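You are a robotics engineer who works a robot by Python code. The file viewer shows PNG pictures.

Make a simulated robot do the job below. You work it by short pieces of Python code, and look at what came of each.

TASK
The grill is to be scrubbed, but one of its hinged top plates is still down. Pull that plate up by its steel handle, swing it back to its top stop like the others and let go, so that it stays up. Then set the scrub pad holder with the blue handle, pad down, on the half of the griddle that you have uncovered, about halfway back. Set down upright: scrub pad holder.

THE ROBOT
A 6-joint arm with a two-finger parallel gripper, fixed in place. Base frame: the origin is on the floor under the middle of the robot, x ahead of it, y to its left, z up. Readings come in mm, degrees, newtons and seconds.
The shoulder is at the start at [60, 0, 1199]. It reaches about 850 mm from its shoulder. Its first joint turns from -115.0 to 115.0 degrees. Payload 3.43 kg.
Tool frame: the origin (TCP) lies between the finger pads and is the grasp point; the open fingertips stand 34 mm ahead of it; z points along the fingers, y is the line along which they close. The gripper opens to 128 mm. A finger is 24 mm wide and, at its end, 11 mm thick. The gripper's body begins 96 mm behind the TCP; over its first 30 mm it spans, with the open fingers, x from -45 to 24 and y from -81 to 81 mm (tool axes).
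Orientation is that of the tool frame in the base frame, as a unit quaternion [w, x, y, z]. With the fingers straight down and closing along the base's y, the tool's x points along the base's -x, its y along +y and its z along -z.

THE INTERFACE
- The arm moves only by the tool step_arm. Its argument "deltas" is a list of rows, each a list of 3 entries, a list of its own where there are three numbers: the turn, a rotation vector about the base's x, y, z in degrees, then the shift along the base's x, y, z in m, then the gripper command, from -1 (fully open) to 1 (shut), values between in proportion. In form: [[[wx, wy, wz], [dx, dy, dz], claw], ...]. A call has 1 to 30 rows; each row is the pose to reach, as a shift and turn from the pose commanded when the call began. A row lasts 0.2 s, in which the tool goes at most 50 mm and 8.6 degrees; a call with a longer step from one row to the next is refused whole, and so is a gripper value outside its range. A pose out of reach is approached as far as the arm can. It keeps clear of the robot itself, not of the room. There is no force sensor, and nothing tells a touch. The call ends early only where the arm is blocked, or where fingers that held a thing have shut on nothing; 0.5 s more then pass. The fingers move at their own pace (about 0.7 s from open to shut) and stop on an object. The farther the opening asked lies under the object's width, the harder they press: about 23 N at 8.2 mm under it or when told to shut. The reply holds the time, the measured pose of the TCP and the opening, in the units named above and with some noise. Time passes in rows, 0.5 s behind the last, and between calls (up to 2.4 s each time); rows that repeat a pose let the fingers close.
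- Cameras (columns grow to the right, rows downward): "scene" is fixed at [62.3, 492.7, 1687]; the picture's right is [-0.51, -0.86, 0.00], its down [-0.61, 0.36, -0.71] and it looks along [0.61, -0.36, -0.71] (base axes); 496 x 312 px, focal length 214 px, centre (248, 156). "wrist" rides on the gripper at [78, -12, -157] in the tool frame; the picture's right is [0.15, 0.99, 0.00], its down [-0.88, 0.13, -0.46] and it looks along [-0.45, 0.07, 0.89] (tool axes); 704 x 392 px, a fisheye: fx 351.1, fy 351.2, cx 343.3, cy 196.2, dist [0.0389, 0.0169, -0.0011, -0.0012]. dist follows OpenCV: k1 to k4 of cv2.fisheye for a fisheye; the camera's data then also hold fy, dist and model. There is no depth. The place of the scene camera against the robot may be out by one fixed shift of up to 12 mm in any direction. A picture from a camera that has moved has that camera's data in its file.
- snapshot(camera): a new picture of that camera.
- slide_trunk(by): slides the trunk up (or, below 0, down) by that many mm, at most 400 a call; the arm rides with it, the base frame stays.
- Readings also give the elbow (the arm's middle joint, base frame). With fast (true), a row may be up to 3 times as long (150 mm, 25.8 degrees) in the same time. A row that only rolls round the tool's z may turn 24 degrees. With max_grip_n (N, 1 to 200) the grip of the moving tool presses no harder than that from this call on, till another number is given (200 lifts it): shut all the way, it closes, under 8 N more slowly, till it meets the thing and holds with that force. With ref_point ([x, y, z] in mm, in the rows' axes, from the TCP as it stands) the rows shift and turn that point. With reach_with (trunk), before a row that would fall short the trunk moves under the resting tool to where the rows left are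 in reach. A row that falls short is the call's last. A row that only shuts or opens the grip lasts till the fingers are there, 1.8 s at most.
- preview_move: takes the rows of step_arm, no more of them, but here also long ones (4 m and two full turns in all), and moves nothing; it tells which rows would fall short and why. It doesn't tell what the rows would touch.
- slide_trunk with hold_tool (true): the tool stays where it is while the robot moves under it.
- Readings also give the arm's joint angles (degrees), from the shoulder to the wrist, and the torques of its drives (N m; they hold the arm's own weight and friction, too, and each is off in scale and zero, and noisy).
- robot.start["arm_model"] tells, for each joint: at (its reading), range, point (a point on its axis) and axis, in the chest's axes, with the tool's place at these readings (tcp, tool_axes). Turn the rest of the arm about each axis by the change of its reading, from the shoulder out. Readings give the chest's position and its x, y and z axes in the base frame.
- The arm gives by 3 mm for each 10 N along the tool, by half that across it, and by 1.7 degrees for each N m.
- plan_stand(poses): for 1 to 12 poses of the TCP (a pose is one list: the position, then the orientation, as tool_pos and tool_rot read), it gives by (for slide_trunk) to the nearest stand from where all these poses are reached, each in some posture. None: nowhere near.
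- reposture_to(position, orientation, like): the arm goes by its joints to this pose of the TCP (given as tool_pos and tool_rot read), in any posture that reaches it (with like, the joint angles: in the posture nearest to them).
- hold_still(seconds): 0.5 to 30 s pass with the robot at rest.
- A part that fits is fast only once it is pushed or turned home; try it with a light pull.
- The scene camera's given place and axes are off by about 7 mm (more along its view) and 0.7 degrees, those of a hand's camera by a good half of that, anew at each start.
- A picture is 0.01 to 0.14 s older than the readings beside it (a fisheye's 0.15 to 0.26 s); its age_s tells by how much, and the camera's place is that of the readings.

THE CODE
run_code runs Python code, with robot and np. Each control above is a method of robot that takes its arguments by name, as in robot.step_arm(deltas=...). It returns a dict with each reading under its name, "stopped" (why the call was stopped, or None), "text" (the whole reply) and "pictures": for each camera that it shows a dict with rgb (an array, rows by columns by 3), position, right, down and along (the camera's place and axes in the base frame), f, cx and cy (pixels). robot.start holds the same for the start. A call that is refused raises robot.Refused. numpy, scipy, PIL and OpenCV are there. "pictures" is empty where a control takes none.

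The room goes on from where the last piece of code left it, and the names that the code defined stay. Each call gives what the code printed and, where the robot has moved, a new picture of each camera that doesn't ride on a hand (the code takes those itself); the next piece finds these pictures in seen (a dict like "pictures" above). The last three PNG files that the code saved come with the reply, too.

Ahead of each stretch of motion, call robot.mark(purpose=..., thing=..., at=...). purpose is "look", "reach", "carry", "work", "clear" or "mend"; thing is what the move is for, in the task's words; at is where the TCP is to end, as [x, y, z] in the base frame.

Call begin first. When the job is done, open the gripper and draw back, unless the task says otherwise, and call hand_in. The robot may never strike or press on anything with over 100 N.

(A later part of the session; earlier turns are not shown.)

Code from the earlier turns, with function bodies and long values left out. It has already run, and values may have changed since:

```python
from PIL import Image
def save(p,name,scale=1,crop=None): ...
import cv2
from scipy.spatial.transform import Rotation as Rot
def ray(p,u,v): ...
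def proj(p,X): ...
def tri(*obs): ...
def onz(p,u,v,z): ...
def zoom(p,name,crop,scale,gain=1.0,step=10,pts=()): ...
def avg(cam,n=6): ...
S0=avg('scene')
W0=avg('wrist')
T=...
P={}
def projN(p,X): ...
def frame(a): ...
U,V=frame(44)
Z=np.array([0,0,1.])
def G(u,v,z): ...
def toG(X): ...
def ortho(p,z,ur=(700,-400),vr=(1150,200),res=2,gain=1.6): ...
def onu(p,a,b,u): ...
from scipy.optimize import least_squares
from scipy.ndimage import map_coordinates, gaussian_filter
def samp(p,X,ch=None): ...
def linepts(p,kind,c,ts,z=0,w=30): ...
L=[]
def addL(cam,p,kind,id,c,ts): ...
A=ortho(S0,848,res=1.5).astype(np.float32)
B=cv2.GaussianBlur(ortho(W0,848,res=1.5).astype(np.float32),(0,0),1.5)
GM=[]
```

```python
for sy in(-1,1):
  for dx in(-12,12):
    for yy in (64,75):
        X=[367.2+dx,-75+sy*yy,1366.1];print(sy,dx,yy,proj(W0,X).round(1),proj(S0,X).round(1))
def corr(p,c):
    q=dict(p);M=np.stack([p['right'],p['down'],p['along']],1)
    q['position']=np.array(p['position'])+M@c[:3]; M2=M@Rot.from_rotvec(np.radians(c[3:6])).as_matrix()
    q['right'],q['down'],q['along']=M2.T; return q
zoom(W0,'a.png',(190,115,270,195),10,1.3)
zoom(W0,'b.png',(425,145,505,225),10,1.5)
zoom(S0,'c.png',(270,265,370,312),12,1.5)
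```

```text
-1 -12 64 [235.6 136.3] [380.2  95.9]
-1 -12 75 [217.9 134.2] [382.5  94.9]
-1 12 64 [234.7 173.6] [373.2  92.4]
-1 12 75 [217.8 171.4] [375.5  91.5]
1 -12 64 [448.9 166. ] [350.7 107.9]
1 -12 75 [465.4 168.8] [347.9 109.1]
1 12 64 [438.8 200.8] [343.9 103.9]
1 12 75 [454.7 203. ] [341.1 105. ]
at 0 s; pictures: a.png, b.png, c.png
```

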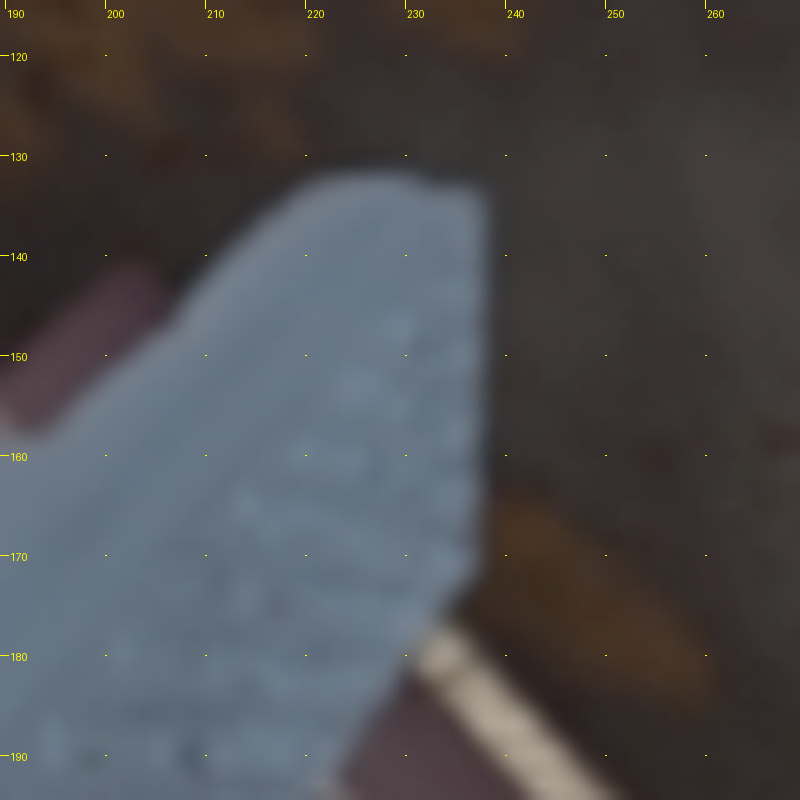

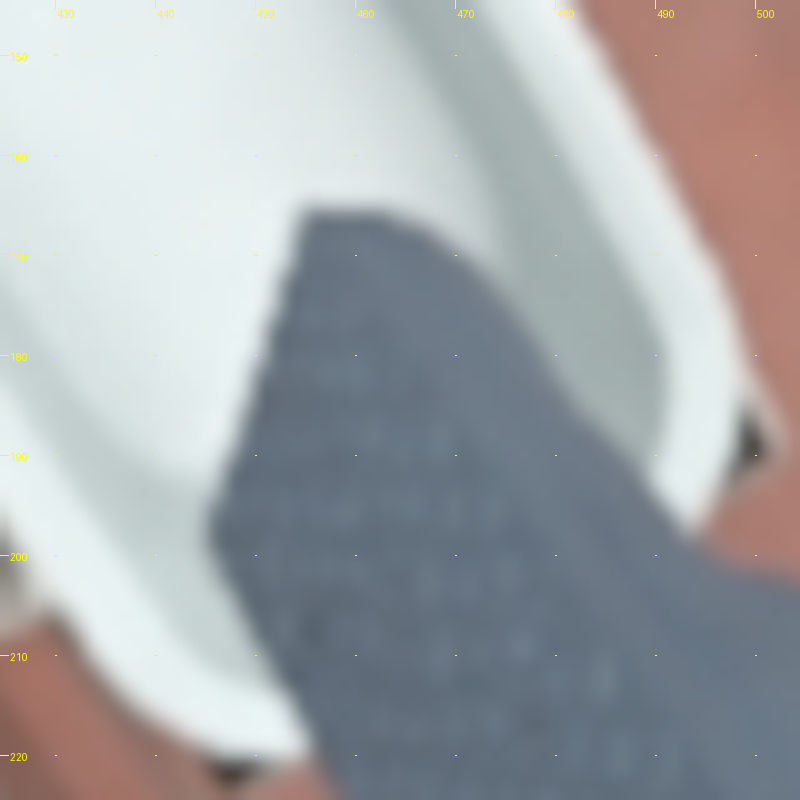

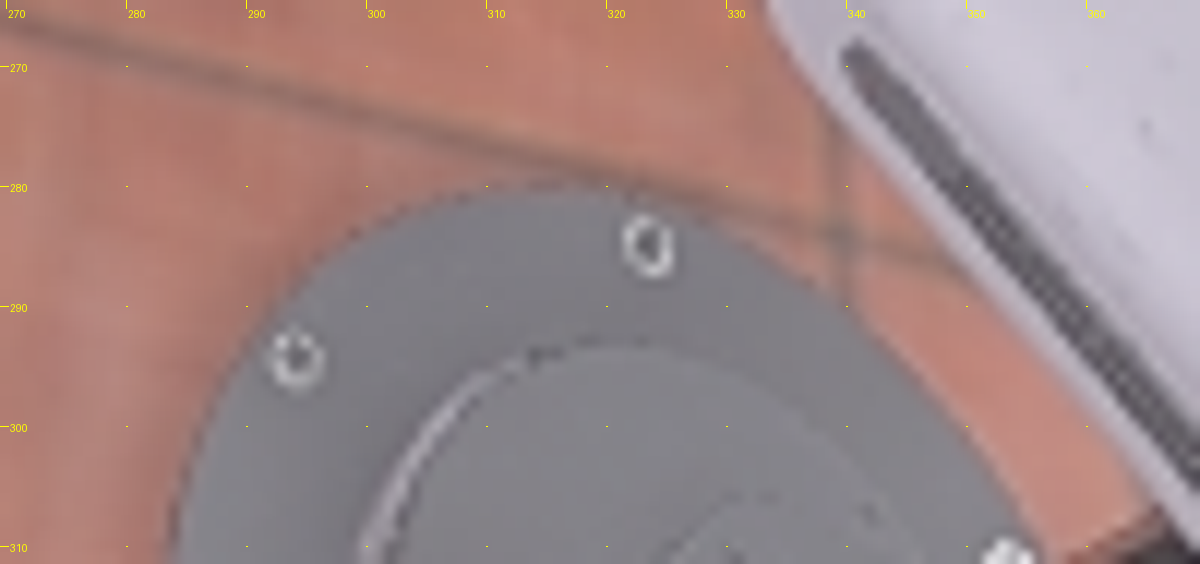

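```python
FW=[([379.2,-139,1366.1],(237.3,171.3)),([355.2,-139,1366.1],(238.2,133.3)),([355.2,-11,1366.1],(454.7,165)),([379.2,-11,1366.1],(445,198.5))]
FS=[([379.2,-139,1366.1],(370.3,91.7)),([355.2,-139,1366.1],(377.5,95.2)),([379.2,-1,1366.1],(338.5,104)),([355.2,-11,1366.1],(348,107.2))]
T2={k:v for k,v in T.items() if k not in('latch','stain','orange')}
T2['bolt']=((294.2,294.3),(379,13.5))
ids=['u1','u2','u3','u4','v1','v2','v3','v4']
def tri0(obs):
    A=np.zeros((3,3));b=np.zeros(3)
    for o in obs:
        o,d=ray(*o);M=np.eye(3)-np.outer(d,d);A+=M;b+=M@o
    return np.linalg.solve(A,b)
def hit(p,q,z):
    o,d=ray(p,*q); return o+d*(z-o[2])/d[2]
def res(x):
    S=corr(S0,x[:6]);W=corr(W0,x[6:12]);Uu,Vv=frame(x[12]);zg=x[13];lc=dict(zip(ids,x[14:22]))
    r=list(x[:6]/[7,7,9,.5,.5,.5])+list(x[6:12]/[2.5,2.5,3,.3,.3,.3])
    for cam,kind,id,q in L:
        X=hit(S if cam=='S' else W,q,0); r.append((X@(Uu if kind=='u' else Vv)-lc[id])/2.5)
    for a,b in GM: r+=list((proj(S,hit(W,b,zg))-a)/0.4)
    Xs={}
    for k,(a,b) in T2.items():
        X=tri0([(S,*a),(W,*b)]);Xs[k]=X; r+=list((proj(S,X)-a)/0.8)+list((proj(W,X)-b)/1.5)
    for k in('griddle BR','griddle FL','pad FR bottom','pad FL bottom'): r.append((Xs[k][2]-zg)/6)
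    r.append((Xs['hR corner'][2]-Xs['hL corner'][2])/6)
    for X,q in FW: r+=list((proj(W,X)-q)/1.2)
    for X,q in FS: r+=list((proj(S,X)-q)/0.8)
    return np.array(r)
x0=np.r_[np.zeros(12),45,848,1540,1387,630,475,400,245,-360,-515]
f=least_squares(res,x0,loss='soft_l1');x=f.x;print(x.round(2),f.cost,len(f.fun))
print(np.sqrt(np.diag(np.linalg.inv(f.jac.T@f.jac))).round(2))
CS,CW=x[:6].copy(),x[6:12].copy();U,V=frame(x[12]);S=corr(S0,CS);W=corr(W0,CW)
for k,(a,b) in T2.items():
    P[k],e=tri((S,*a),(W,*b));print(k,P[k],toG(P[k]),e)
Image.fromarray(np.hstack([ortho(S,x[13],res=1.5),ortho(W,x[13],res=1.5)])).save('a.png')
```

```text
[ 3.59000e+00  3.88000e+00 -6.30000e-01  2.40000e-01  2.30000e-01
  3.50000e-01 -2.45000e+00  6.90000e-01  3.30000e+00 -1.10000e-01
 -6.00000e-02 -5.00000e-02  4.50200e+01  8.40550e+02  1.53965e+03
  1.38569e+03  6.29430e+02  4.74730e+02  4.18160e+02  2.63590e+02
 -3.36280e+02 -4.90810e+02] 8.9389835887287 205
[3.11 2.74 3.64 0.16 0.22 0.18 0.74 0.72 1.14 0.17 0.17 0.2  0.22 3.54
 7.21 6.56 4.51 4.34 4.53 4.33 5.26 5.62]
hR corner [ 624.9 -214.   981.9] [290.3 593.3 981.9] [0.3, 0.3]
hL corner [ 730.8 -110.8  976.3] [438.2 595.3 976.3] [0.8, 0.8]
hR root [ 672.8 -259.6  968.5] [291.9 659.4 968.5] [1.6, 1.6]
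hL root [ 782.8 -163.5  958.8] [437.7 669.3 958.8] [1.5, 1.5]
plate FR bottom [ 553.7 -354.7  861. ] [140.5 642.4 861. ] [1.7, 1.7]
plate FR top [ 572.4 -372.   914.9] [141.5 667.8 914.9] [0.6, 0.6]
plate FL bottom [881.2 -43.9 845.1] [591.8 654.4 845.1] [2.2, 2.2]
holder bar R end [ 449.9 -653.9  990.5] [-144.5  780.5  990.5] [0.0, 0.0]
holder bar L end [ 597.5 -543.8  977.2] [ 37.7 807.  977.2] [1.3, 1.3]
post R foot [ 489.3 -647.4  860.2] [-112.1  803.7  860.2] [1.0, 1.0]
post L foot [ 602.7 -560.4  861. ] [ 29.6 822.4 861. ] [1.3, 1.3]
pad FR bottom [ 437.8 -621.9  841.7] [-130.5  749.3  841.7] [0.5, 0.5]
pad FL bottom [ 595.9 -501.2  839.6] [ 66.7 775.8 839.6] [0.3, 0.3]
griddle BR [ 501.7 -982.5  844.7] [-340.4 1049.4  844.7] [0.2, 0.2]
griddle FL [749.  110.6 843.7] [607.7 451.6 843.7] [1.4, 1.4]
side top front [704.  170.8 913.8] [618.4 377.3 913.8] [1.2, 1.2]
red [ 349.9 -169.   725.2] [127.8 367.  725.2] [0.9, 0.9]
rack FR [248.5   9.5 846.4] [182.4 169.1 846.4] [0.2, 0.2]
rack FL [578.9 339.1 844.2] [649.1 169.8 844.2] [2.0, 2.0]
bolt [209.2  45.3  45.1] [179.9 116.   45.1] [0.6, 0.6]
at 0 s; pictures: a.png
```

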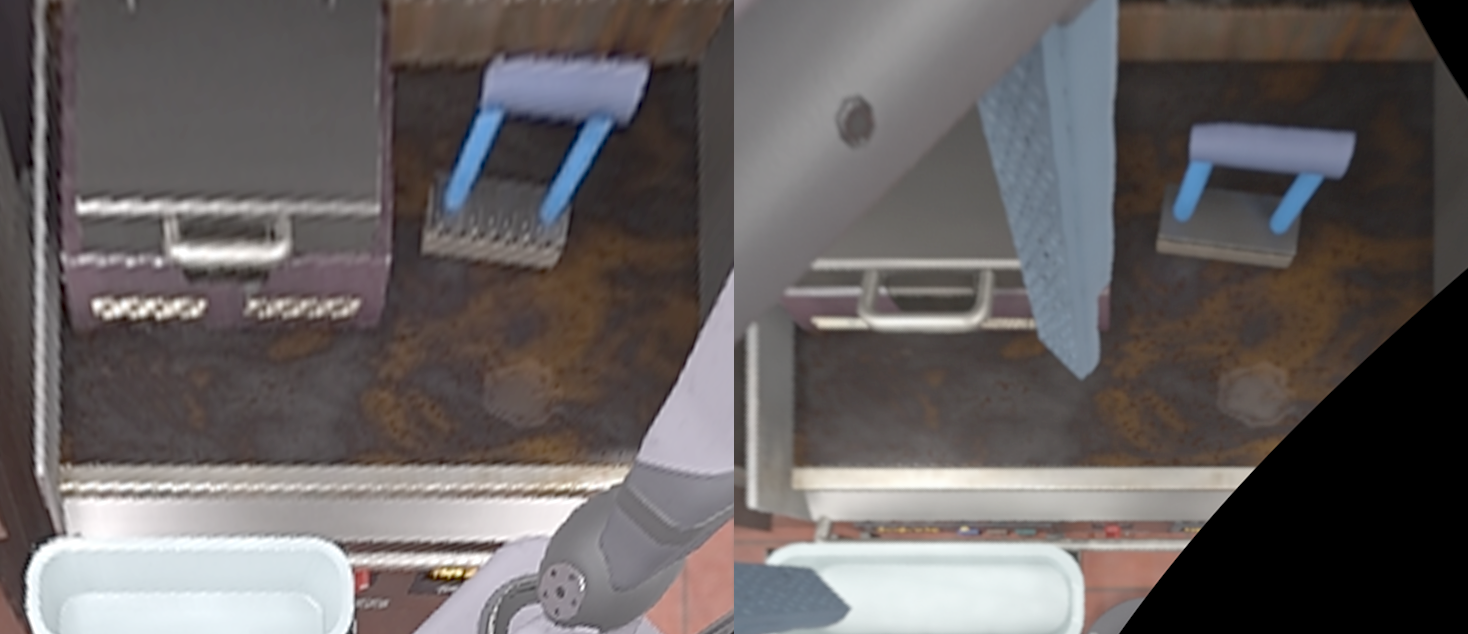

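```python
def ray2(p,a,b):
    o,d=ray(p,a,b); o=np.array([o@V,o[2]]);d=np.array([d@V,d[2]]);return o,d/np.linalg.norm(d)
def tri2(*obs):
    A=np.zeros((2,2));b=np.zeros(2)
    for o in obs:
        o,d=ray2(*o);M=np.eye(2)-np.outer(d,d);A+=M;b+=M@o
    return np.linalg.solve(A,b).round(1)
print('down: bar',tri2((S,294,135.3),(W,278,228)),'cover front top',tri2((S,296,128.7),(W,255,247)),'purple top',tri2((S,270,132.5),(W,302,275)),'bottom',tri2((S,325,151.5),(W,204,141)))
print('cover FL',onu(S,260,123.3,565),'FR',onu(S,331.3,134,167))
for z in(950,960,970,980): print(z,[toG(onz(S,*q,z)) for q in[(260,123.3),(331.3,134),(270,94.5),(329.3,101),(281.5,90.5),(320,94.5),(279,102),(320,107)]])
print('up: front bottom',tri2((S,400,75.3),(W,22,266)),tri2((S,440,77.7),(W,43,288)),onu(W,45,290,120))
print('up: rear bottom',tri2((S,390,110),(W,45,197)),onu(S,410,112,-332),onu(S,337,104,120))
print('up: front top',onu(W,24,314,120),tri2((S,432,65.3),(W,24,314)))
print('up: handle',[onu(S,430.5,42,u) for u in(-172,-182,-192)], 'root',onu(S,419.5,60,-182))
print('back wall top',tri2((S,390,114),(W,45,190)))
zoom(W,'a.png',(0,220,90,340),9,2.2)
zoom(S,'b.png',(250,80,350,125),14,2.2)
zoom(S,'c.png',(190,0,400,70),7,1.3)
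```

```text
down: bar [586.2 984.5] cover front top [667.1 968.2] purple top [668.  914.9] bottom [645.9 856.1]
cover FL [565.  706.9 940.8] FR [167.  679.6 957.4]
950 [array([562.7, 694.3, 950. ]), array([164.8, 689.6, 950. ]), array([ 562.3, 1039.4,  950. ]), array([ 166.6, 1046.2,  950. ]), array([ 492.5, 1115.1,  950. ]), array([ 226.8, 1120.6,  950. ]), array([488.3, 955.3, 950. ]), array([226. , 956.2, 950. ])]
960 [array([560.4, 680.7, 960. ]), array([167.8, 676.1, 960. ]), array([ 559.9, 1021.1,  960. ]), array([ 169.6, 1027.9,  960. ]), array([ 491.1, 1095.7,  960. ]), array([ 229. , 1101.2,  960. ]), array([486.9, 938.2, 960. ]), array([228.3, 938.9, 960. ])]
970 [array([558. , 667.1, 970. ]), array([170.9, 662.5, 970. ]), array([ 557.6, 1002.8,  970. ]), array([ 172.7, 1009.5,  970. ]), array([ 489.7, 1076.3,  970. ]), array([ 231.2, 1081.7,  970. ]), array([485.6, 921. , 970. ]), array([230.5, 921.7, 970. ])]
980 [array([555.7, 653.4, 980. ]), array([173.8, 648.9, 980. ]), array([555.3, 984.5, 980. ]), array([175.6, 991.1, 980. ]), array([ 488.2, 1057. ,  980. ]), array([ 233.4, 1062.3,  980. ]), array([484.2, 903.9, 980. ]), array([232.7, 904.5, 980. ])]
up: front bottom [ 864.5 1229.4] [ 839.7 1245.1] [ 120.   982.8 1167.8]
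up: rear bottom [1100.7  907.3] [-332.  1062.2  931.2] [ 120.  1014.3  952.7]
up: front top [ 120.   982.  1238.3] [ 886.6 1280.6]
up: handle [array([-172. ,  927.8, 1367. ]), array([-182. ,  949.8, 1361.3]), array([-192. ,  971.8, 1355.6])] root [-182.   960.  1275.7]
back wall top [1158.9  844.7]
at 0 s; pictures: a.png, b.png, c.png
```

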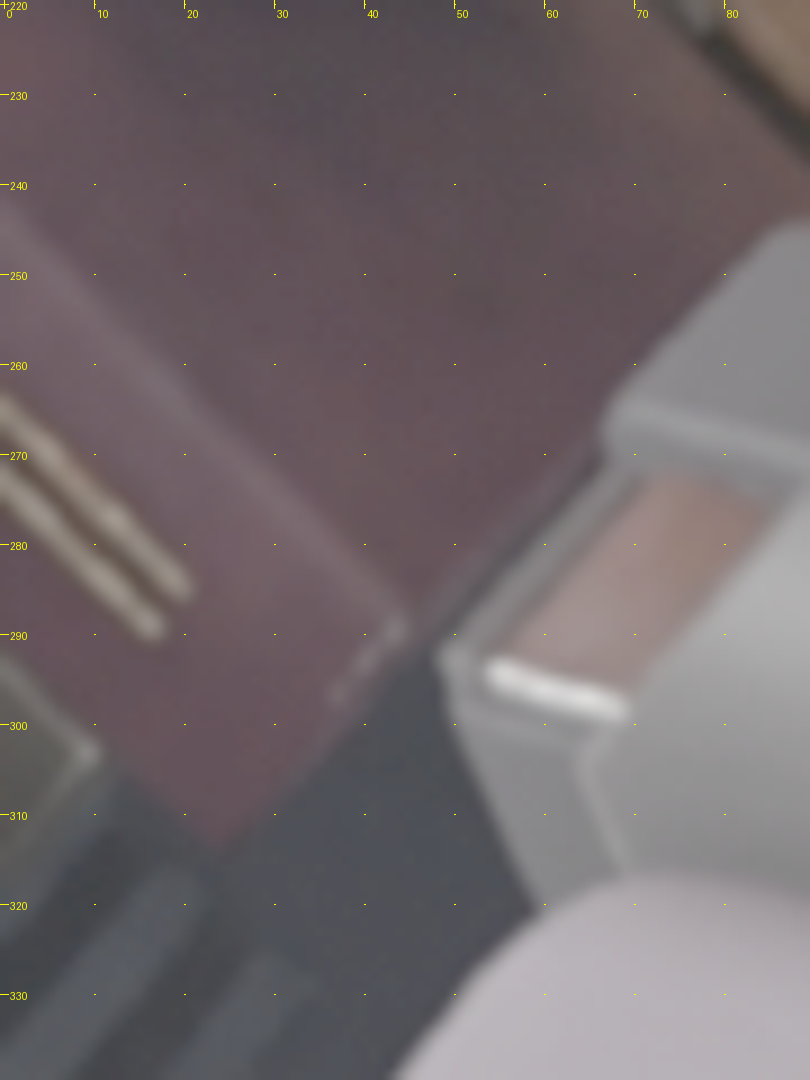

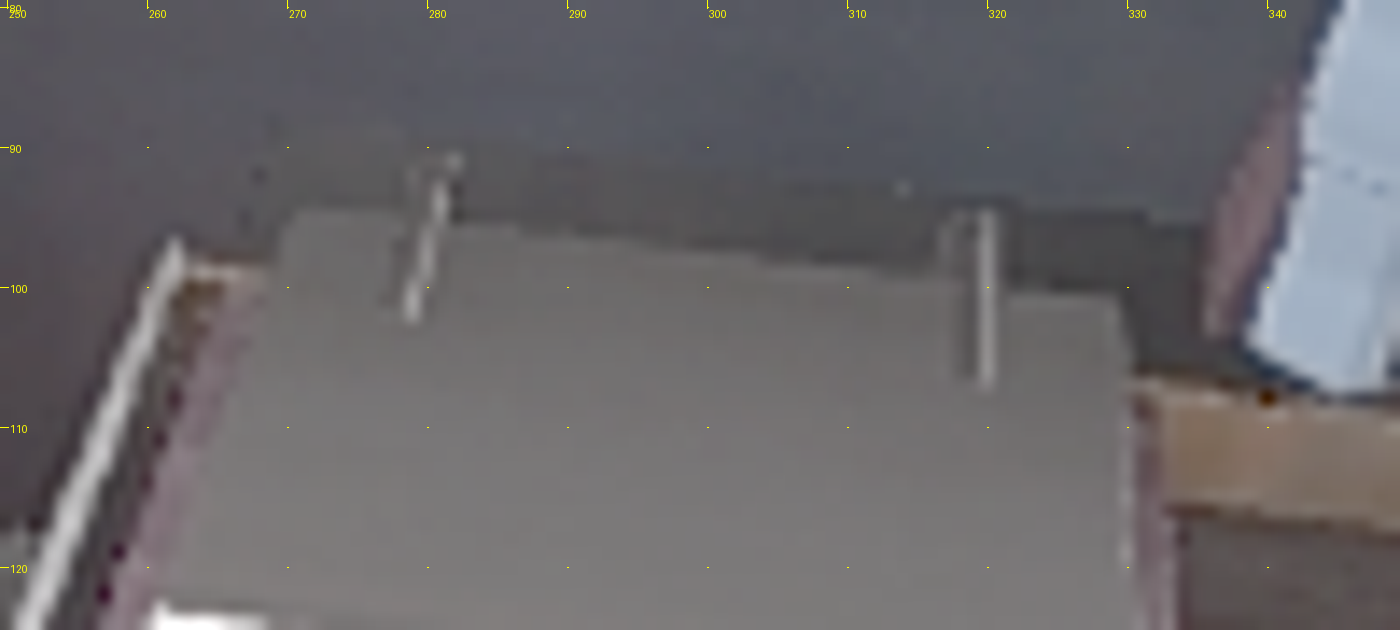

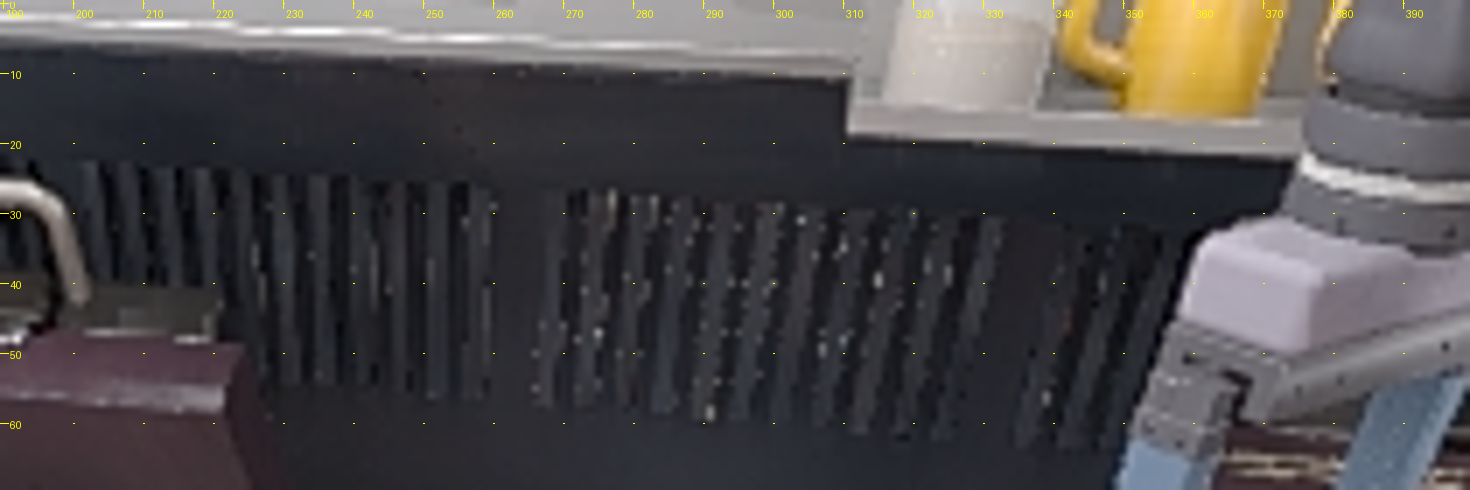

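```python
for q in [(127,89),(231,103),(74,132),(205,155)]: print(q,toG(onz(S,*q,841)))
def onv(p,a,b,v):
    o,d=ray(p,a,b); return toG(o+d*(v-o@V)/(d@V))
for nm,qs,vs in [('front bottom',[(83.5,45),(148,51.5),(221.3,57)],range(760,960,30)),('rear bottom',[(123,79),(176,85),(234,91)],range(960,1120,30)),('handles',[(102,21),(124,22.7),(173.5,26),(197,27.5)],range(820,1020,30))]:
    print(nm)
    for v in vs: print([onv(S,*q,v) for q in qs])
zoom(S,'a.png',(160,15,270,110),12,2.4)
zoom(S,'b.png',(50,70,260,185),7,1.4)
```

```text
(127, 89) [1750.8 1051.7  841. ]
(231, 103) [ 851.5 1043.3  841. ]
(74, 132) [1719.4  472.6  841. ]
(205, 155) [830.7 473.4 841. ]
front bottom
[array([1630.7,  760. , 1274.7]), array([1212.8,  760. , 1271.8]), array([ 790.4,  760. , 1278.3])]
[array([1665.6,  790. , 1263.2]), array([1236. ,  790. , 1260.2]), array([ 801.7,  790. , 1266.9])]
[array([1700.6,  820. , 1251.7]), array([1259.2,  820. , 1248.6]), array([ 813. ,  820. , 1255.5])]
[array([1735.5,  850. , 1240.1]), array([1282.4,  850. , 1237. ]), array([ 824.3,  850. , 1244. ])]
[array([1770.5,  880. , 1228.6]), array([1305.6,  880. , 1225.4]), array([ 835.7,  880. , 1232.6])]
[array([1805.4,  910. , 1217.1]), array([1328.8,  910. , 1213.7]), array([ 847. ,  910. , 1221.2])]
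[array([1840.4,  940. , 1205.5]), array([1352. ,  940. , 1202.1]), array([ 858.3,  940. , 1209.7])]
rear bottom
[array([1656.2,  960. ,  978. ]), array([1224.3,  960. ,  980.9]), array([796.2, 960. , 987.8])]
[array([1686.2,  990. ,  961.3]), array([1244.1,  990. ,  964.2]), array([805.9, 990. , 971.3])]
[array([1716.3, 1020. ,  944.6]), array([1263.9, 1020. ,  947.5]), array([ 815.5, 1020. ,  954.8])]
[array([1746.3, 1050. ,  927.8]), array([1283.7, 1050. ,  930.9]), array([ 825.2, 1050. ,  938.3])]
[array([1776.3, 1080. ,  911.1]), array([1303.5, 1080. ,  914.2]), array([ 834.9, 1080. ,  921.8])]
[array([1806.4, 1110. ,  894.3]), array([1323.3, 1110. ,  897.5]), array([ 844.5, 1110. ,  905.3])]
handles
[array([1490.6,  820. , 1389.3]), array([1352.5,  820. , 1388.3]), array([1059.8,  820. , 1388.8]), array([ 929.6,  820. , 1389.3])]
[array([1520. ,  850. , 1381.4]), array([1378.2,  850. , 1380.4]), array([1077.7,  850. , 1380.9]), array([ 944. ,  850. , 1381.4])]
[array([1549.3,  880. , 1373.5]), array([1403.8,  880. , 1372.5]), array([1095.6,  880. , 1373. ]), array([ 958.4,  880. , 1373.5])]
[array([1578.7,  910. , 1365.7]), array([1429.5,  910. , 1364.7]), array([1113.5,  910. , 1365.1]), array([ 972.8,  910. , 1365.6])]
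[array([1608.1,  940. , 1357.8]), array([1455.2,  940. , 1356.8]), array([1131.4,  940. , 1357.2]), array([ 987.3,  940. , 1357.8])]
[array([1637.4,  970. , 1349.9]), array([1480.9,  970. , 1348.9]), array([1149.3,  970. , 1349.4]), array([1001.7,  970. , 1349.9])]
[array([1666.8, 1000. , 1342.1]), array([1506.6, 1000. , 1341. ]), array([1167.1, 1000. , 1341.5]), array([1016.1, 1000. , 1342. ])]
at 0 s; pictures: a.png, b.png
```

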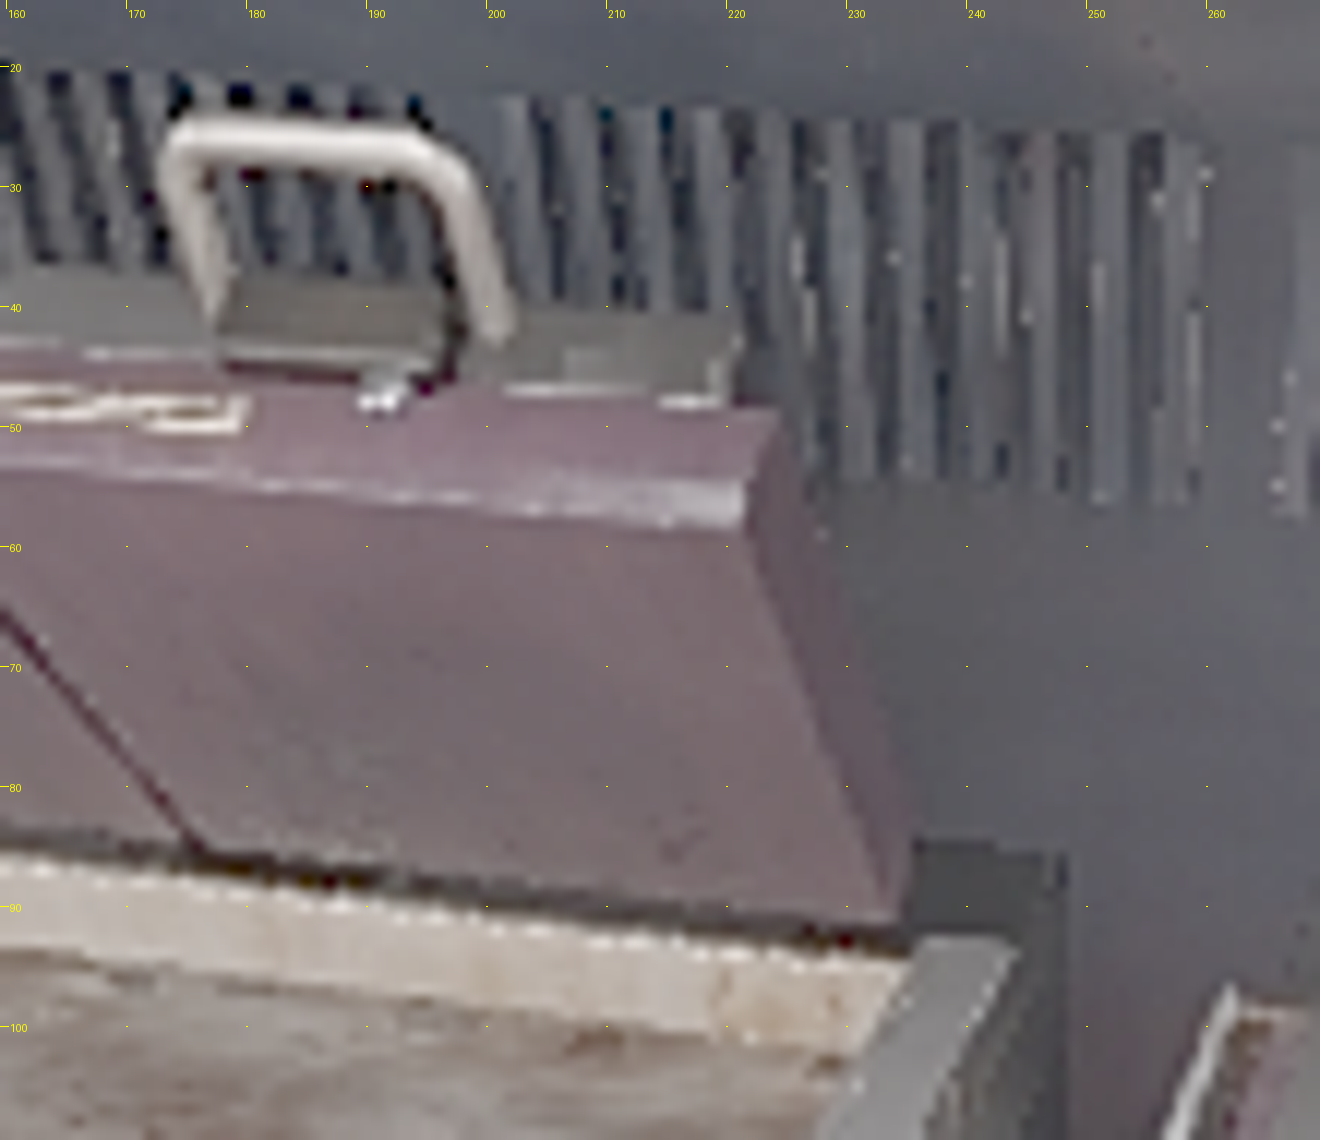

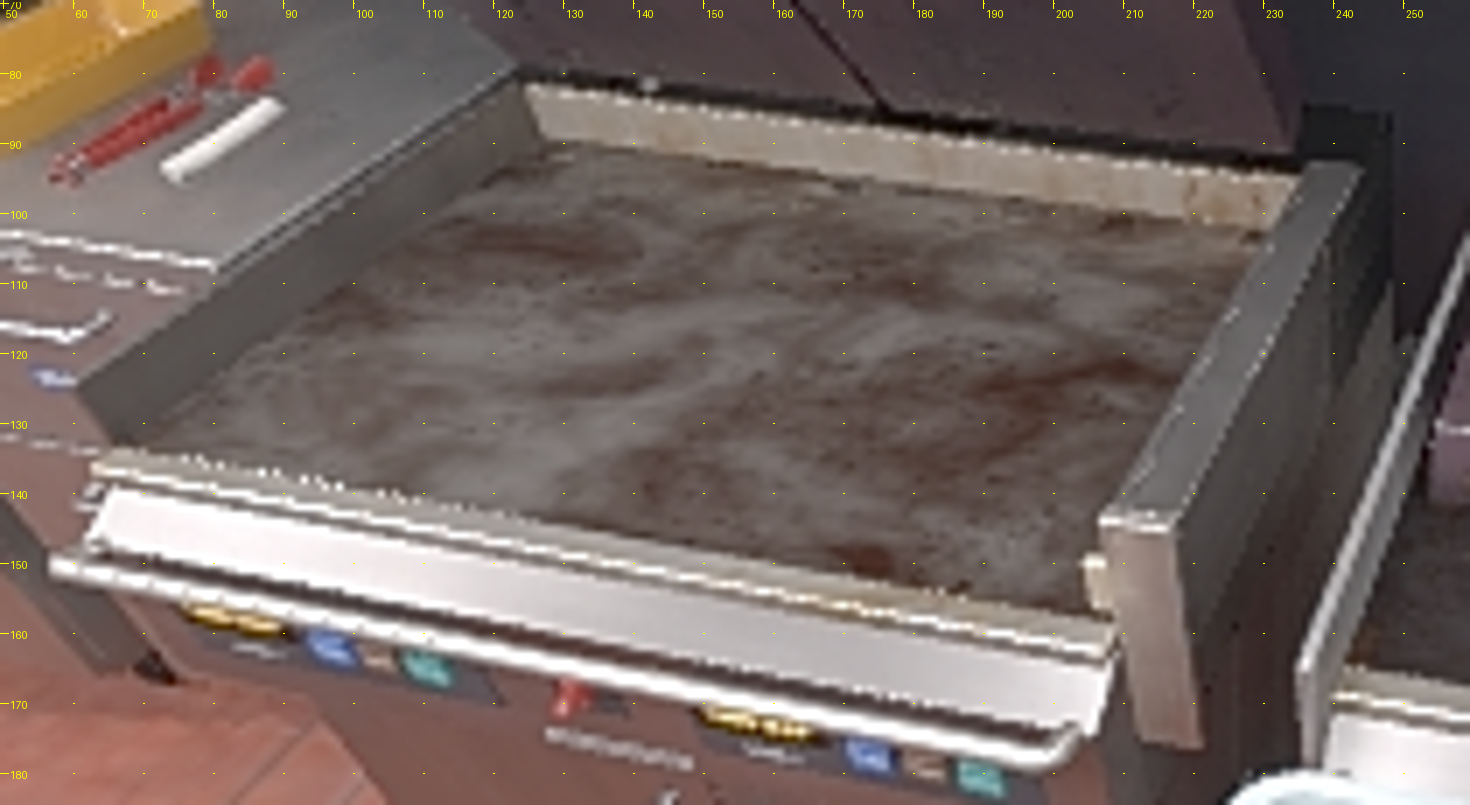

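```python
AM=robot.start['arm_model']
def fk(q,h=1199.,full=False):
    R=np.eye(3);t=np.zeros(3);pts=[];axs=[]
    for i in range(7):
        a=np.array(AM['axis'][i]);p=np.array(AM['point'][i])
        pts.append(R@p+t+[0,0,h]);axs.append(R@a)
        if np.linalg.norm(a)<.5: continue
        Ri=Rot.from_rotvec(a/np.linalg.norm(a)*np.radians(q[i]-AM['at'][i])).as_matrix()
        t=t+R@(p-Ri@p);R=R@Ri
    X=R@np.array(AM['tcp'])+t+[0,0,h];Rt=R@np.array(AM['tool_axes']).T
    return (X,Rt,pts,axs) if full else (X,Rt)
def Rtool(pitch,yaw=0,roll=0):
    # fingers along V, pitched down, yawed toward +U (left); tool x = -U at yaw 0
    z=V*np.cos(np.radians(pitch))-Z*np.sin(np.radians(pitch));x=-U;y=np.cross(z,x)
    R=np.stack([x,y,z],1)
    return R@Rot.from_euler('y',-yaw,degrees=True).as_matrix()@Rot.from_euler('z',roll,degrees=True).as_matrix()
def quat(R): q=Rot.from_matrix(R).as_quat();return [float(q[3]),*map(float,q[:3])]
def Rq(q): return Rot.from_quat([*q[1:],q[0]]).as_matrix()
print(Rtool(0,20))
for v in(800,820,835,850,870,900,935):
    r=robot.plan_stand(poses=[[*map(float,G(340,v,1350)),*quat(Rtool(-3,20))]]);print(v,r['text'])
```

```text
[[-0.42228331  0.          0.9064639 ]
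 [-0.9064639   0.         -0.42228331]
 [ 0.         -1.          0.        ]]
800 by: 100.0
820 by: None
835 by: None
850 by: None
870 by: None
900 by: None
935 by: None
at 0 s; pictures: scene
```

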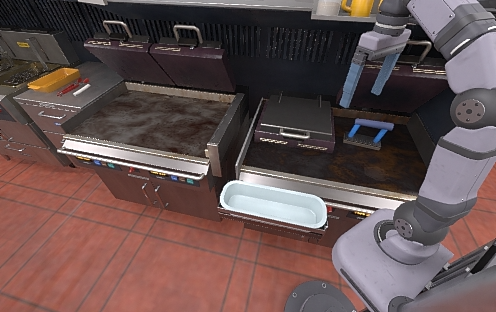

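```python
cmdP=np.array([367.2,-75,1400.1]);cmdR=Rq([0,0,1,0])
def row(X,R,g,P0=None,R0=None):
    P0=cmdP if P0 is None else P0;R0=cmdR if R0 is None else R0
    return [list(map(float,np.degrees(Rot.from_matrix(R@R0.T).as_rotvec()))),list(map(float,(np.array(X)-P0)/1000)),float(g)]
for v in(790,810,825,840,870,935):
    r=robot.preview_move(deltas=[row(G(330,450,1200),Rtool(45,10),0),row(G(330,590,1050),Rtool(20,10),0),row(G(330,v,1250),Rtool(0,20),0)]);print(v,r['text'],'\n')
```

```text
790 would fall short: row 3 (row 3: joint 4 at its end (1 is at the shoulder); short by 70.0 mm and 6.0 degrees; another posture of the arm reaches the last pose; with reach_with the robot looks for a place from which the rows are in reach) 

810 would fall short: row 3 (row 3: joint 4 at its end (1 is at the shoulder); short by 74.0 mm and 7.0 degrees; another posture of the arm reaches the last pose; with reach_with the robot looks for a place from which the rows are in reach) 

825 would fall short: row 3 (row 3: joint 4 at its end (1 is at the shoulder); short by 66.0 mm and 5.0 degrees; another posture of the arm reaches the last pose; with reach_with the robot looks for a place from which the rows are in reach) 

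840 would fall short: row 3 (row 3: joint 4 at its end (1 is at the shoulder); short by 68.0 mm and 5.0 degrees; another posture of the arm reaches the last pose; with reach_with the robot looks for a place from which the rows are in reach) 

870 would fall short: row 3 (row 3: the arm is stretched; short by 30.0 mm and 2.0 degrees; no clear posture reaches the last pose from here; with reach_with the robot looks for a place from which the rows are in reach) 

935 would fall short: row 3 (row 3: the arm is stretched; short by 108.0 mm and 6.0 degrees; no clear posture reaches the last pose from here; with reach_with the robot looks for a place from which the rows are in reach)
at 0 s; pictures: scene
```

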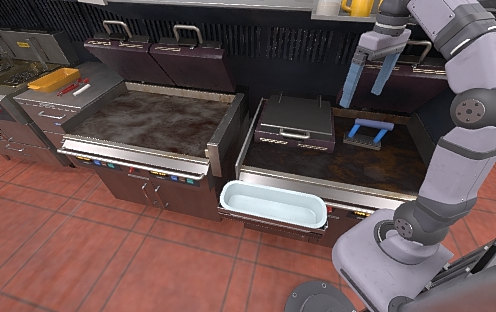

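```python
SH=np.array([60.,0,0])
def Rplane(X,pitch,bar=None):
    bar=U if bar is None else bar
    h=np.array(X,float)-SH;h[2]=0;h/=np.linalg.norm(h)
    z=h*np.cos(np.radians(pitch))-Z*np.sin(np.radians(pitch))
    y=np.cross(z,bar);y/=np.linalg.norm(y);return np.stack([np.cross(y,z),y,z],1)
def ik(X,R,q0,h=1199.):
    def f(q):
        q7=np.insert(q,2,0);Xq,Rq_=fk(q7,h-1.4)
        return np.r_[Xq-X,300*Rot.from_matrix(Rq_@R.T).as_rotvec()]
    s=least_squares(f,np.delete(np.array(q0,float),2));return np.insert(s.x,2,0),np.linalg.norm(s.fun)
H0=G(345,590,982)
Rg=Rplane(H0,15);Xpre=H0-110*Rg[:,2]
qpre,e=ik(Xpre,Rg,[16,60,0,120,0,-70,90]);print(qpre.round(1),e,Xpre,toG(Xpre))
print([toG(p) for p in fk(qpre,full=True)[2]])
qg,e=ik(H0,Rg,qpre);print(qg.round(1),e)
def ease(n): t=np.arange(1,n+1)/n;return 0.35*t+0.65*(t*t*(3-2*t))
def check(path):
    X0,R0=cmdP,cmdR;m=[0,0]
    for X,R,g in path:
        m=[max(m[0],np.linalg.norm(X-X0)),max(m[1],np.degrees(Rot.from_matrix(R@R0.T).magnitude()))];X0,R0=X,R
    return np.round(m,1)
q0=np.array(AM['at'])
path=[]
for s in ease(22):
    # straight-ish TCP path, hand kept in the arm's plane
    X=cmdP+(Xpre-cmdP)*s+Rg[:,2]*[1,1,0]*45*np.sin(np.pi*s)
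    az=-np.degrees(np.arctan2(X[1],X[0]-60));q=q0+(qpre-q0)*s;q[0]=az;q[4]=0
    path.append((X,fk(q)[1],-1+s*1.0))
q=q0
for X,R,g in path:
    q,e=ik(X,R,np.r_[q[:4],0,q[5:]]);print(X.round(),q.round(1),round(e,2))
print(check(path));print(robot.preview_move(deltas=[row(*p) for p in path])['text'])
```

```text
[ 16.1  46.2   0.  133.2  -0.  -74.4  98.1] 1.4753338295633225e-11 [ 559.10016975 -143.61523145 1010.47009496] [ 293.6  497.  1010.5]
[array([  42.4,   42.4, 1099. ]), array([  42.4,   42.4, 1199. ]), array([  73.5,   98.7, 1260.7]), array([ 157.8,  251.2, 1379.4]), array([ 175.2,  282.8, 1282.8]), array([ 176.3,  284.8, 1076.8]), array([ 209. ,  344. , 1058.7])]
[ 16.1  57.1   0.  107.4  -0.  -59.5  98.1] 1.977039876905982e-12
[ 374.  -77. 1392.] [ 13.8   3.2   0.   63.7   0.  111.6 -11.5] 0.0
[ 382.  -80. 1382.] [ 13.9   2.    0.   67.5   0.  107.   -8.4] 0.0
[ 393.  -84. 1369.] [ 14.1   0.7   0.   71.9   0.  101.3  -4.7] 0.0
[ 406.  -88. 1353.] [14.2 -0.7  0.  76.9  0.  94.7 -0.2] 0.0
[ 420.  -92. 1336.] [14.4 -2.   0.  82.4  0.  87.3  4.8] 0.0
[ 434.  -97. 1317.] [14.6 -3.2  0.  88.1  0.  79.  10.2] 0.0
[ 449. -102. 1296.] [14.7 -4.1  0.  94.   0.  70.1 16.1] 0.0
[ 465. -107. 1274.] [ 14.9  -4.7   0.  100.    0.   60.5  22.4] 0.0
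[ 479. -112. 1252.] [ 15.   -4.8   0.  106.    0.   50.3  28.9] 0.0
[ 493. -117. 1229.] [ 15.1  -4.4   0.  111.9  -0.   39.6  35.5] 0.0
[ 505. -121. 1205.] [ 15.3  -3.4   0.  117.5  -0.   28.4  42.2] 0.0
[ 516. -125. 1182.] [ 15.4  -1.5   0.  122.7  -0.   16.8  48.9] 0.0
[ 525. -129. 1159.] [ 15.5   1.4   0.  127.3  -0.    4.8  55.6] 0.0
[ 533. -132. 1136.] [ 15.6   5.2   0.  131.2   0.   -7.2  62. ] 0.0
[ 539. -134. 1114.] [ 15.7  10.1   0.  134.2   0.  -19.2  68.3] 0.0
[ 544. -136. 1094.] [ 15.7  15.7   0.  136.2   0.  -30.8  74.2] 0.0
[ 548. -138. 1075.] [ 15.8  21.8   0.  137.1   0.  -41.6  79.7] 0.0
[ 551. -140. 1057.] [ 15.9  28.    0.  137.2   0.  -51.2  84.7] 0.0
[ 554. -141. 1042.] [ 15.9  33.8   0.  136.6   0.  -59.3  89.1] 0.0
[ 556. -142. 1029.] [ 16.   38.9   0.  135.5   0.  -65.9  92.9] 0.0
[ 558. -143. 1018.] [ 16.   43.1   0.  134.3   0.  -70.9  95.9] 0.0
[ 559. -144. 1010.] [ 16.   46.2   0.  133.2   0.  -74.4  98.1] 0.0
[27.3  8.2]
every row is in reach
at 0 s; pictures: scene
```

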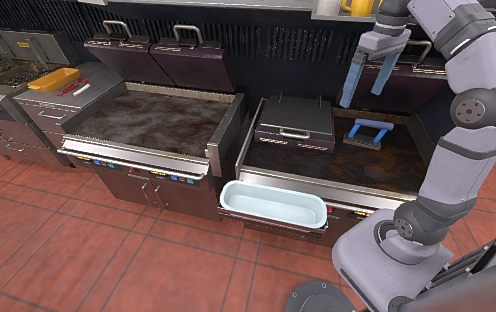

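```python
R00=Rq([0,0,1,0]);X00=np.array([367.2,-75,1400.1])
def camat(X,R):
    q=dict(W)
    q['position']=X+R@R00.T@(W['position']-X00)
    for k in('right','down','along'): q[k]=R@R00.T@W[k]
    return q
free=np.array([(0,0),(703,0),(703,391),(630,391),(590,300),(575,300),(505,200),(455,163),(444,198),(498,303),(340,290),(175,265),(238,172),(238,131),(218,131),(170,162),(95,243),(50,290),(58,322),(5,391),(0,391)],np.float32)
def vis(c,X):
    q=proj(c,X);return ('*' if cv2.pointPolygonTest(free,tuple(map(float,q)),False)>0 else ' ')+'%4d,%4d'%tuple(q)
Xpre=H0-95*Rg[:,2];qpre,e=ik(Xpre,Rg,qpre)
path=[]
for s in np.linspace(0,1,21)[1:]:
    X=cmdP+(Xpre-cmdP)*s+Rg[:,2]*[1,1,0]*55*np.sin(np.pi*s)
    az=-np.degrees(np.arctan2(X[1],X[0]-60));q=q0+(qpre-q0)*s;q[0]=az;q[4]=0
    c=camat(X,fk(q)[1]);print(round(s,2),toG(c['position']).round(),[vis(c,G(*p)) for p in[(-30,935,1361),(-180,935,1361),(122,850,1240),(122,1045,932),(490,1080,970),(230,1080,970),(365,590,982),(250,1100,1500)]])
```

```text
0.05 [ 152.  269. 1530.] ['  -55, 312', ' -118, 249', '   67, 298', '  115, 242', '  215, 337', '  137, 283', '* 300, 216', '   37, 489']
0.1 [ 161.  272. 1504.] ['  -30, 333', '  -98, 278', '   88, 307', '  135, 243', '  243, 328', '  160, 282', '* 318, 201', '   78, 496']
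0.15 [ 171.  276. 1478.] ['   -5, 353', '  -77, 307', '  108, 315', '  153, 243', '  270, 318', '  182, 280', '* 333, 184', '  118, 500']
0.2 [ 181.  280. 1451.] ['   19, 373', '  -55, 335', '  127, 324', '  168, 243', '  293, 307', '  201, 277', '* 345, 167', '  157, 503']
0.25 [ 192.  285. 1424.] ['   44, 392', '  -32, 362', '  145, 333', '  182, 243', '  315, 294', '  219, 273', '* 353, 149', '  194, 504']
0.3 [ 203.  290. 1396.] ['   71, 410', '   -7, 389', '  163, 342', '* 194, 242', '* 333, 281', '* 234, 269', '* 357, 132', '  231, 503']
0.35 [ 213.  295. 1368.] ['   99, 427', '   20, 415', '  182, 352', '* 205, 243', '* 350, 267', '* 248, 265', '* 358, 116', '  267, 500']
0.4 [ 224.  300. 1341.] ['  128, 443', '   50, 439', '  201, 362', '* 214, 244', '* 364, 252', '* 261, 262', '* 356, 102', '  302, 495']
0.45 [ 234.  305. 1314.] ['  159, 458', '   83, 462', '  222, 372', '* 223, 246', '* 375, 238', '* 272, 259', '* 352,  90', '  337, 488']
0.5 [ 244.  310. 1286.] ['  192, 470', '  118, 482', '  244, 381', '* 232, 249', '* 385, 224', '* 283, 256', '* 346,  81', '  370, 479']
0.55 [ 253.  314. 1260.] ['  227, 481', '  155, 500', '  268, 390', '* 241, 253', '* 393, 210', '* 293, 254', '* 339,  75', '  403, 467']
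0.6 [ 261.  318. 1234.] ['  264, 488', '  195, 513', '  294, 397', '* 250, 257', '* 398, 197', '* 302, 252', '* 331,  73', '  435, 453']
0.65 [ 269.  322. 1209.] ['  301, 491', '  237, 524', '  322, 402', '* 260, 262', '* 403, 184', '* 312, 251', '* 324,  73', '  465, 437']
0.7 [ 276.  326. 1184.] ['  340, 492', '  280, 530', '  351, 404', '* 271, 267', '* 405, 172', '* 322, 250', '* 319,  76', '  494, 418']
0.75 [ 281.  329. 1160.] ['  379, 488', '  324, 531', '  382, 403', '* 282, 273', '* 407, 160', '* 332, 248', '* 316,  81', '  521, 396']
0.8 [ 286.  332. 1136.] ['  417, 480', '  368, 529', '  413, 399', '* 295, 277', '* 407, 150', '* 342, 247', '* 316,  88', '  546, 372']
0.85 [ 290.  334. 1113.] ['  455, 468', '  412, 521', '  444, 391', '* 309, 281', '* 406, 140', '* 352, 245', '* 320,  95', '  568, 346']
0.9 [ 293.  336. 1090.] ['  492, 452', '  455, 509', '  475, 379', '* 324, 285', '* 404, 132', '* 362, 243', '* 326, 102', '  587, 318']
0.95 [ 295.  338. 1068.] ['  527, 432', '  497, 493', '  504, 363', '* 340, 287', '* 402, 124', '* 373, 241', '* 336, 107', '* 603, 288']
1.0 [ 296.  340. 1045.] ['  560, 409', '  536, 472', '  532, 344', '* 356, 288', '* 398, 117', '* 383, 238', '* 348, 109', '* 615, 257']
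at 0 s; pictures: none, as the robot has not moved
```

```python
LOG=[]
def go(path,**kw):
    global cmdP,cmdR,last
    r=robot.step_arm(deltas=[row(*p) for p in path],**kw);last=r
    cmdP,cmdR=np.array(path[-1][0],float),path[-1][1]
    print(r['text']);print('stopped',r['stopped'],'G',toG(r['tool_pos']),'err',toG(np.array(r['tool_pos'])-cmdP),toG(np.degrees(Rot.from_matrix(Rq(r['tool_rot'])@cmdR.T).as_rotvec())))
    LOG.append((cmdP.copy(),cmdR.copy(),{k:v for k,v in r.items() if k!='pictures'}));return r
path=[]
for s in ease(22):
    X=cmdP+(Xpre-cmdP)*s+Rg[:,2]*[1,1,0]*58*np.sin(np.pi*s)
    az=-np.degrees(np.arctan2(X[1],X[0]-60));q=q0+(qpre-q0)*s;q[0]=az;q[4]=0
    path.append((X,fk(q)[1],-1+s*1.0))
print(check(path));pv=robot.preview_move(deltas=[row(*p) for p in path])['text'];print(pv)
if pv.startswith('every'):
    robot.mark(purpose='reach',thing='steel handle of the lowered top plate',at=[float(a) for a in H0])
    go(path)
    S1r=avg('scene');W1r=avg('wrist');S1=corr(S1r,CS);W1=corr(W1r,CW)
    zoom(W1,'a.png',(0,0,704,392),2,1.5,50,pts=[G(290,590,982),G(438,590,982)])
    zoom(S1,'b.png',(320,10,480,130),9,1.8)
```

```text
[28.6  8.2]
every row is in reach
t: 4.9
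tool_pos: [573.5, -146.0, 1008.4]
tool_rot: [0.46, 0.666, 0.429, 0.4]
finger_gap: 65.1
joint angles: [15.7, 47.4, 0.0, 130.0, 0.5, -72.5, 98.2]
joint torques: [0.16, -11.55, -0.02, -2.17, 0.05, -1.35, -0.05]
elbow: [291.9, -64.4, 1372.8]
joints allow a turn about the tool's z of: [70.0, -270.0]
trunk travel left (down, up): [-879.0, 111.0]
chest position: [0.6, 0.3, 1199.0]
chest axes: [[1.0, 0.0, 0.0001], [0.0, 1.0, -0.0001], [-0.0001, 0.0001, 1.0]]
stopped None G [ 302.1  508.9 1008.4] err [ 1.5 -0.8  1.8] [-0.1  0.1 -0.2]
at 5 s; pictures: scene, a.png, b.png
```

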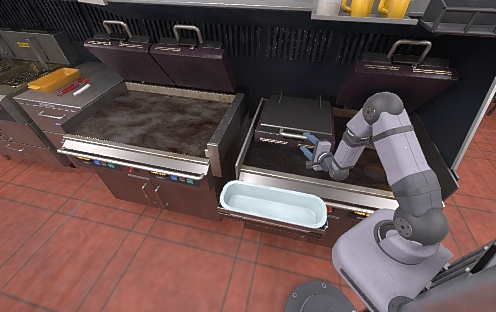

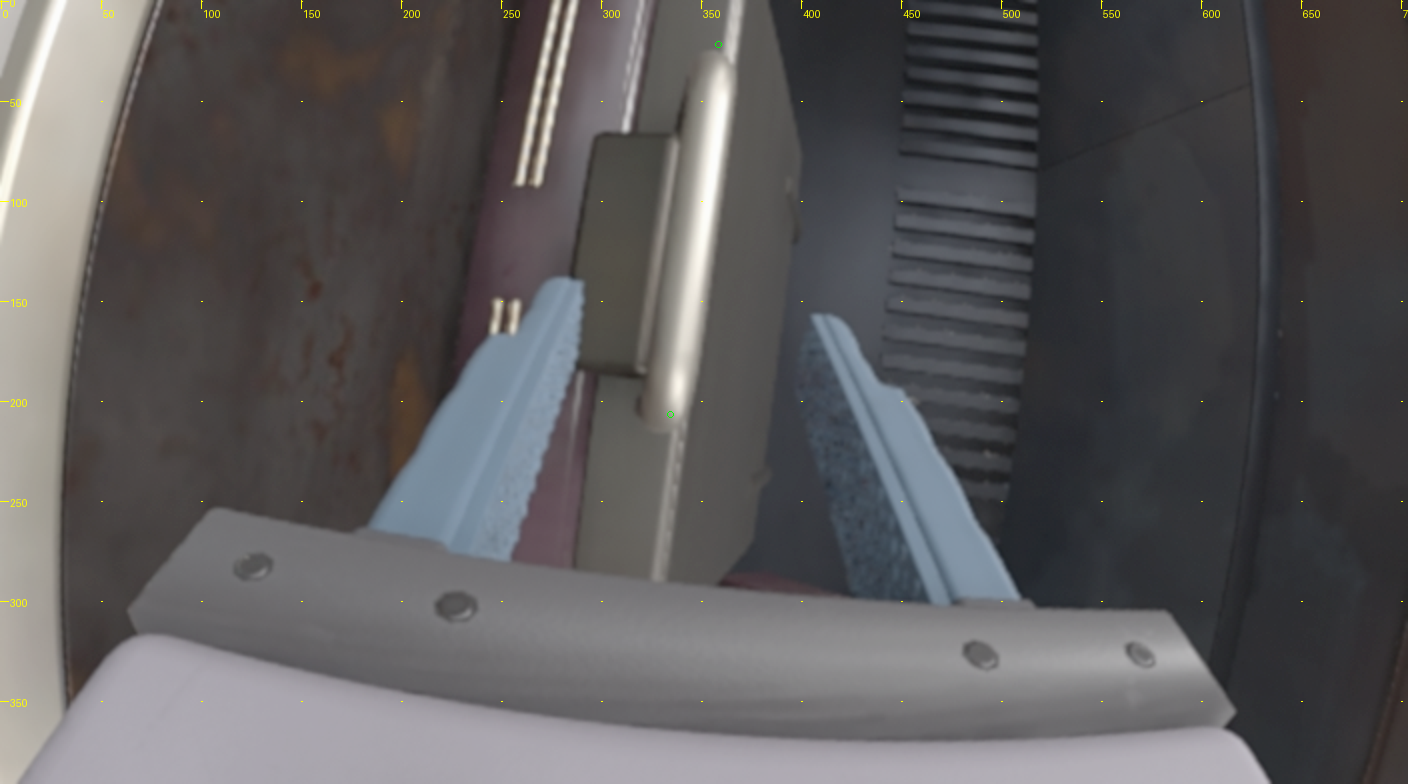

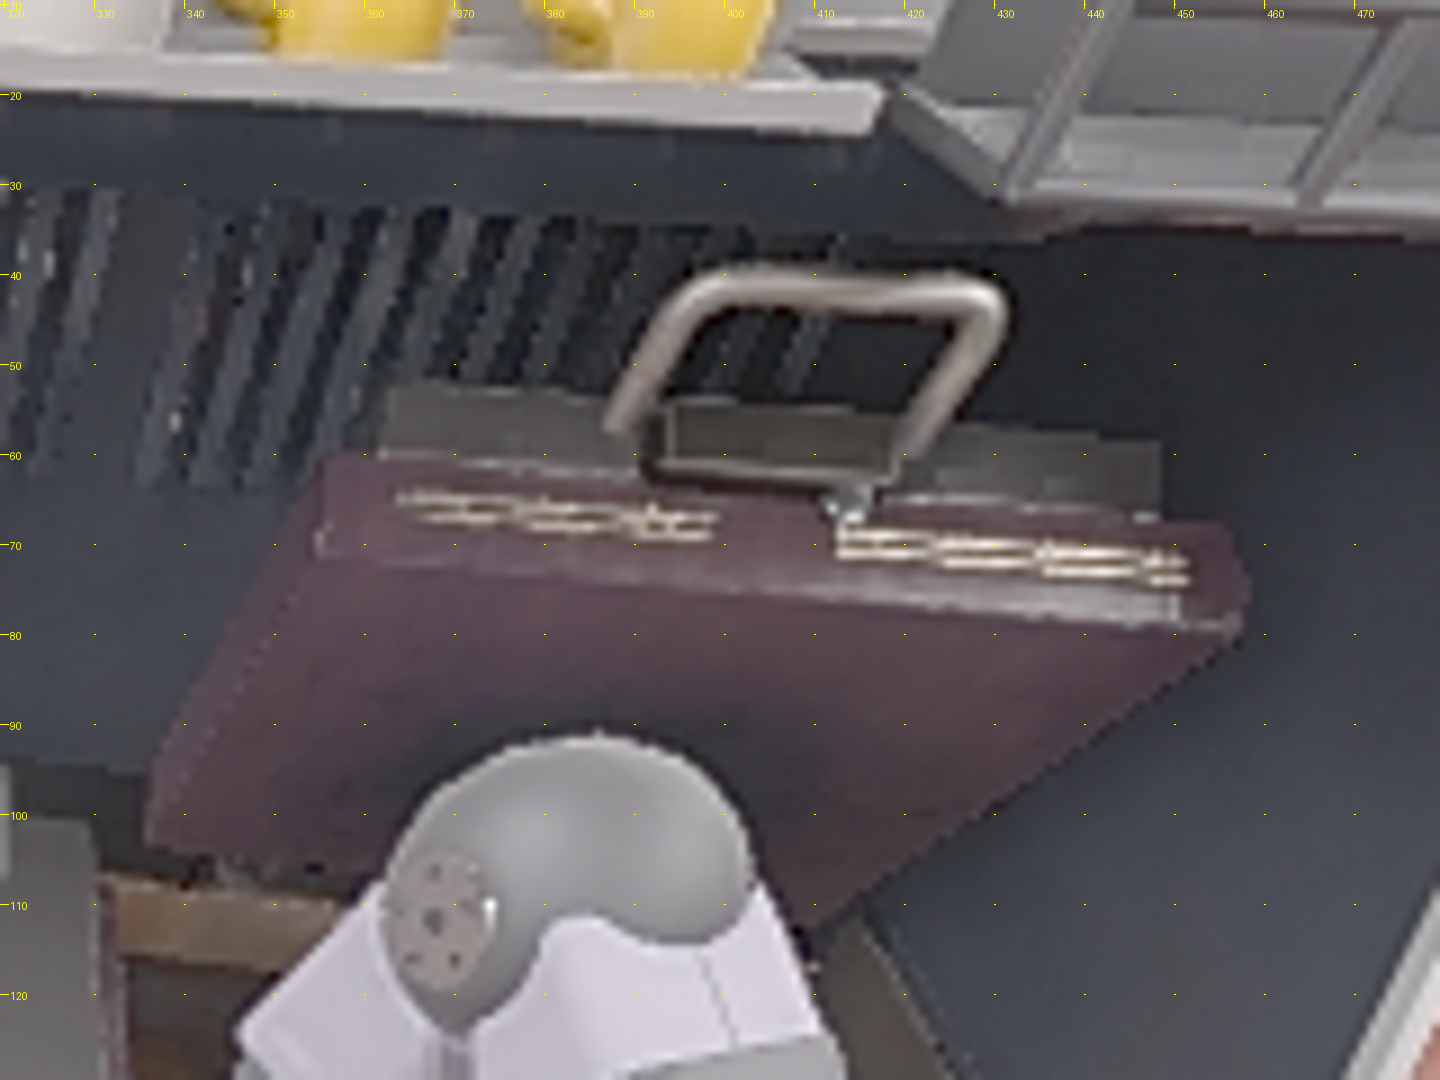

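```python
zoom(W1,'a.png',(210,0,420,160),7,2.0)
zoom(W1,'b.png',(210,140,420,300),7,2.0)
zoom(S,'c.png',(248,115,340,158),15,1.6,5)
```

```text
at 5 s; pictures: a.png, b.png, c.png
```

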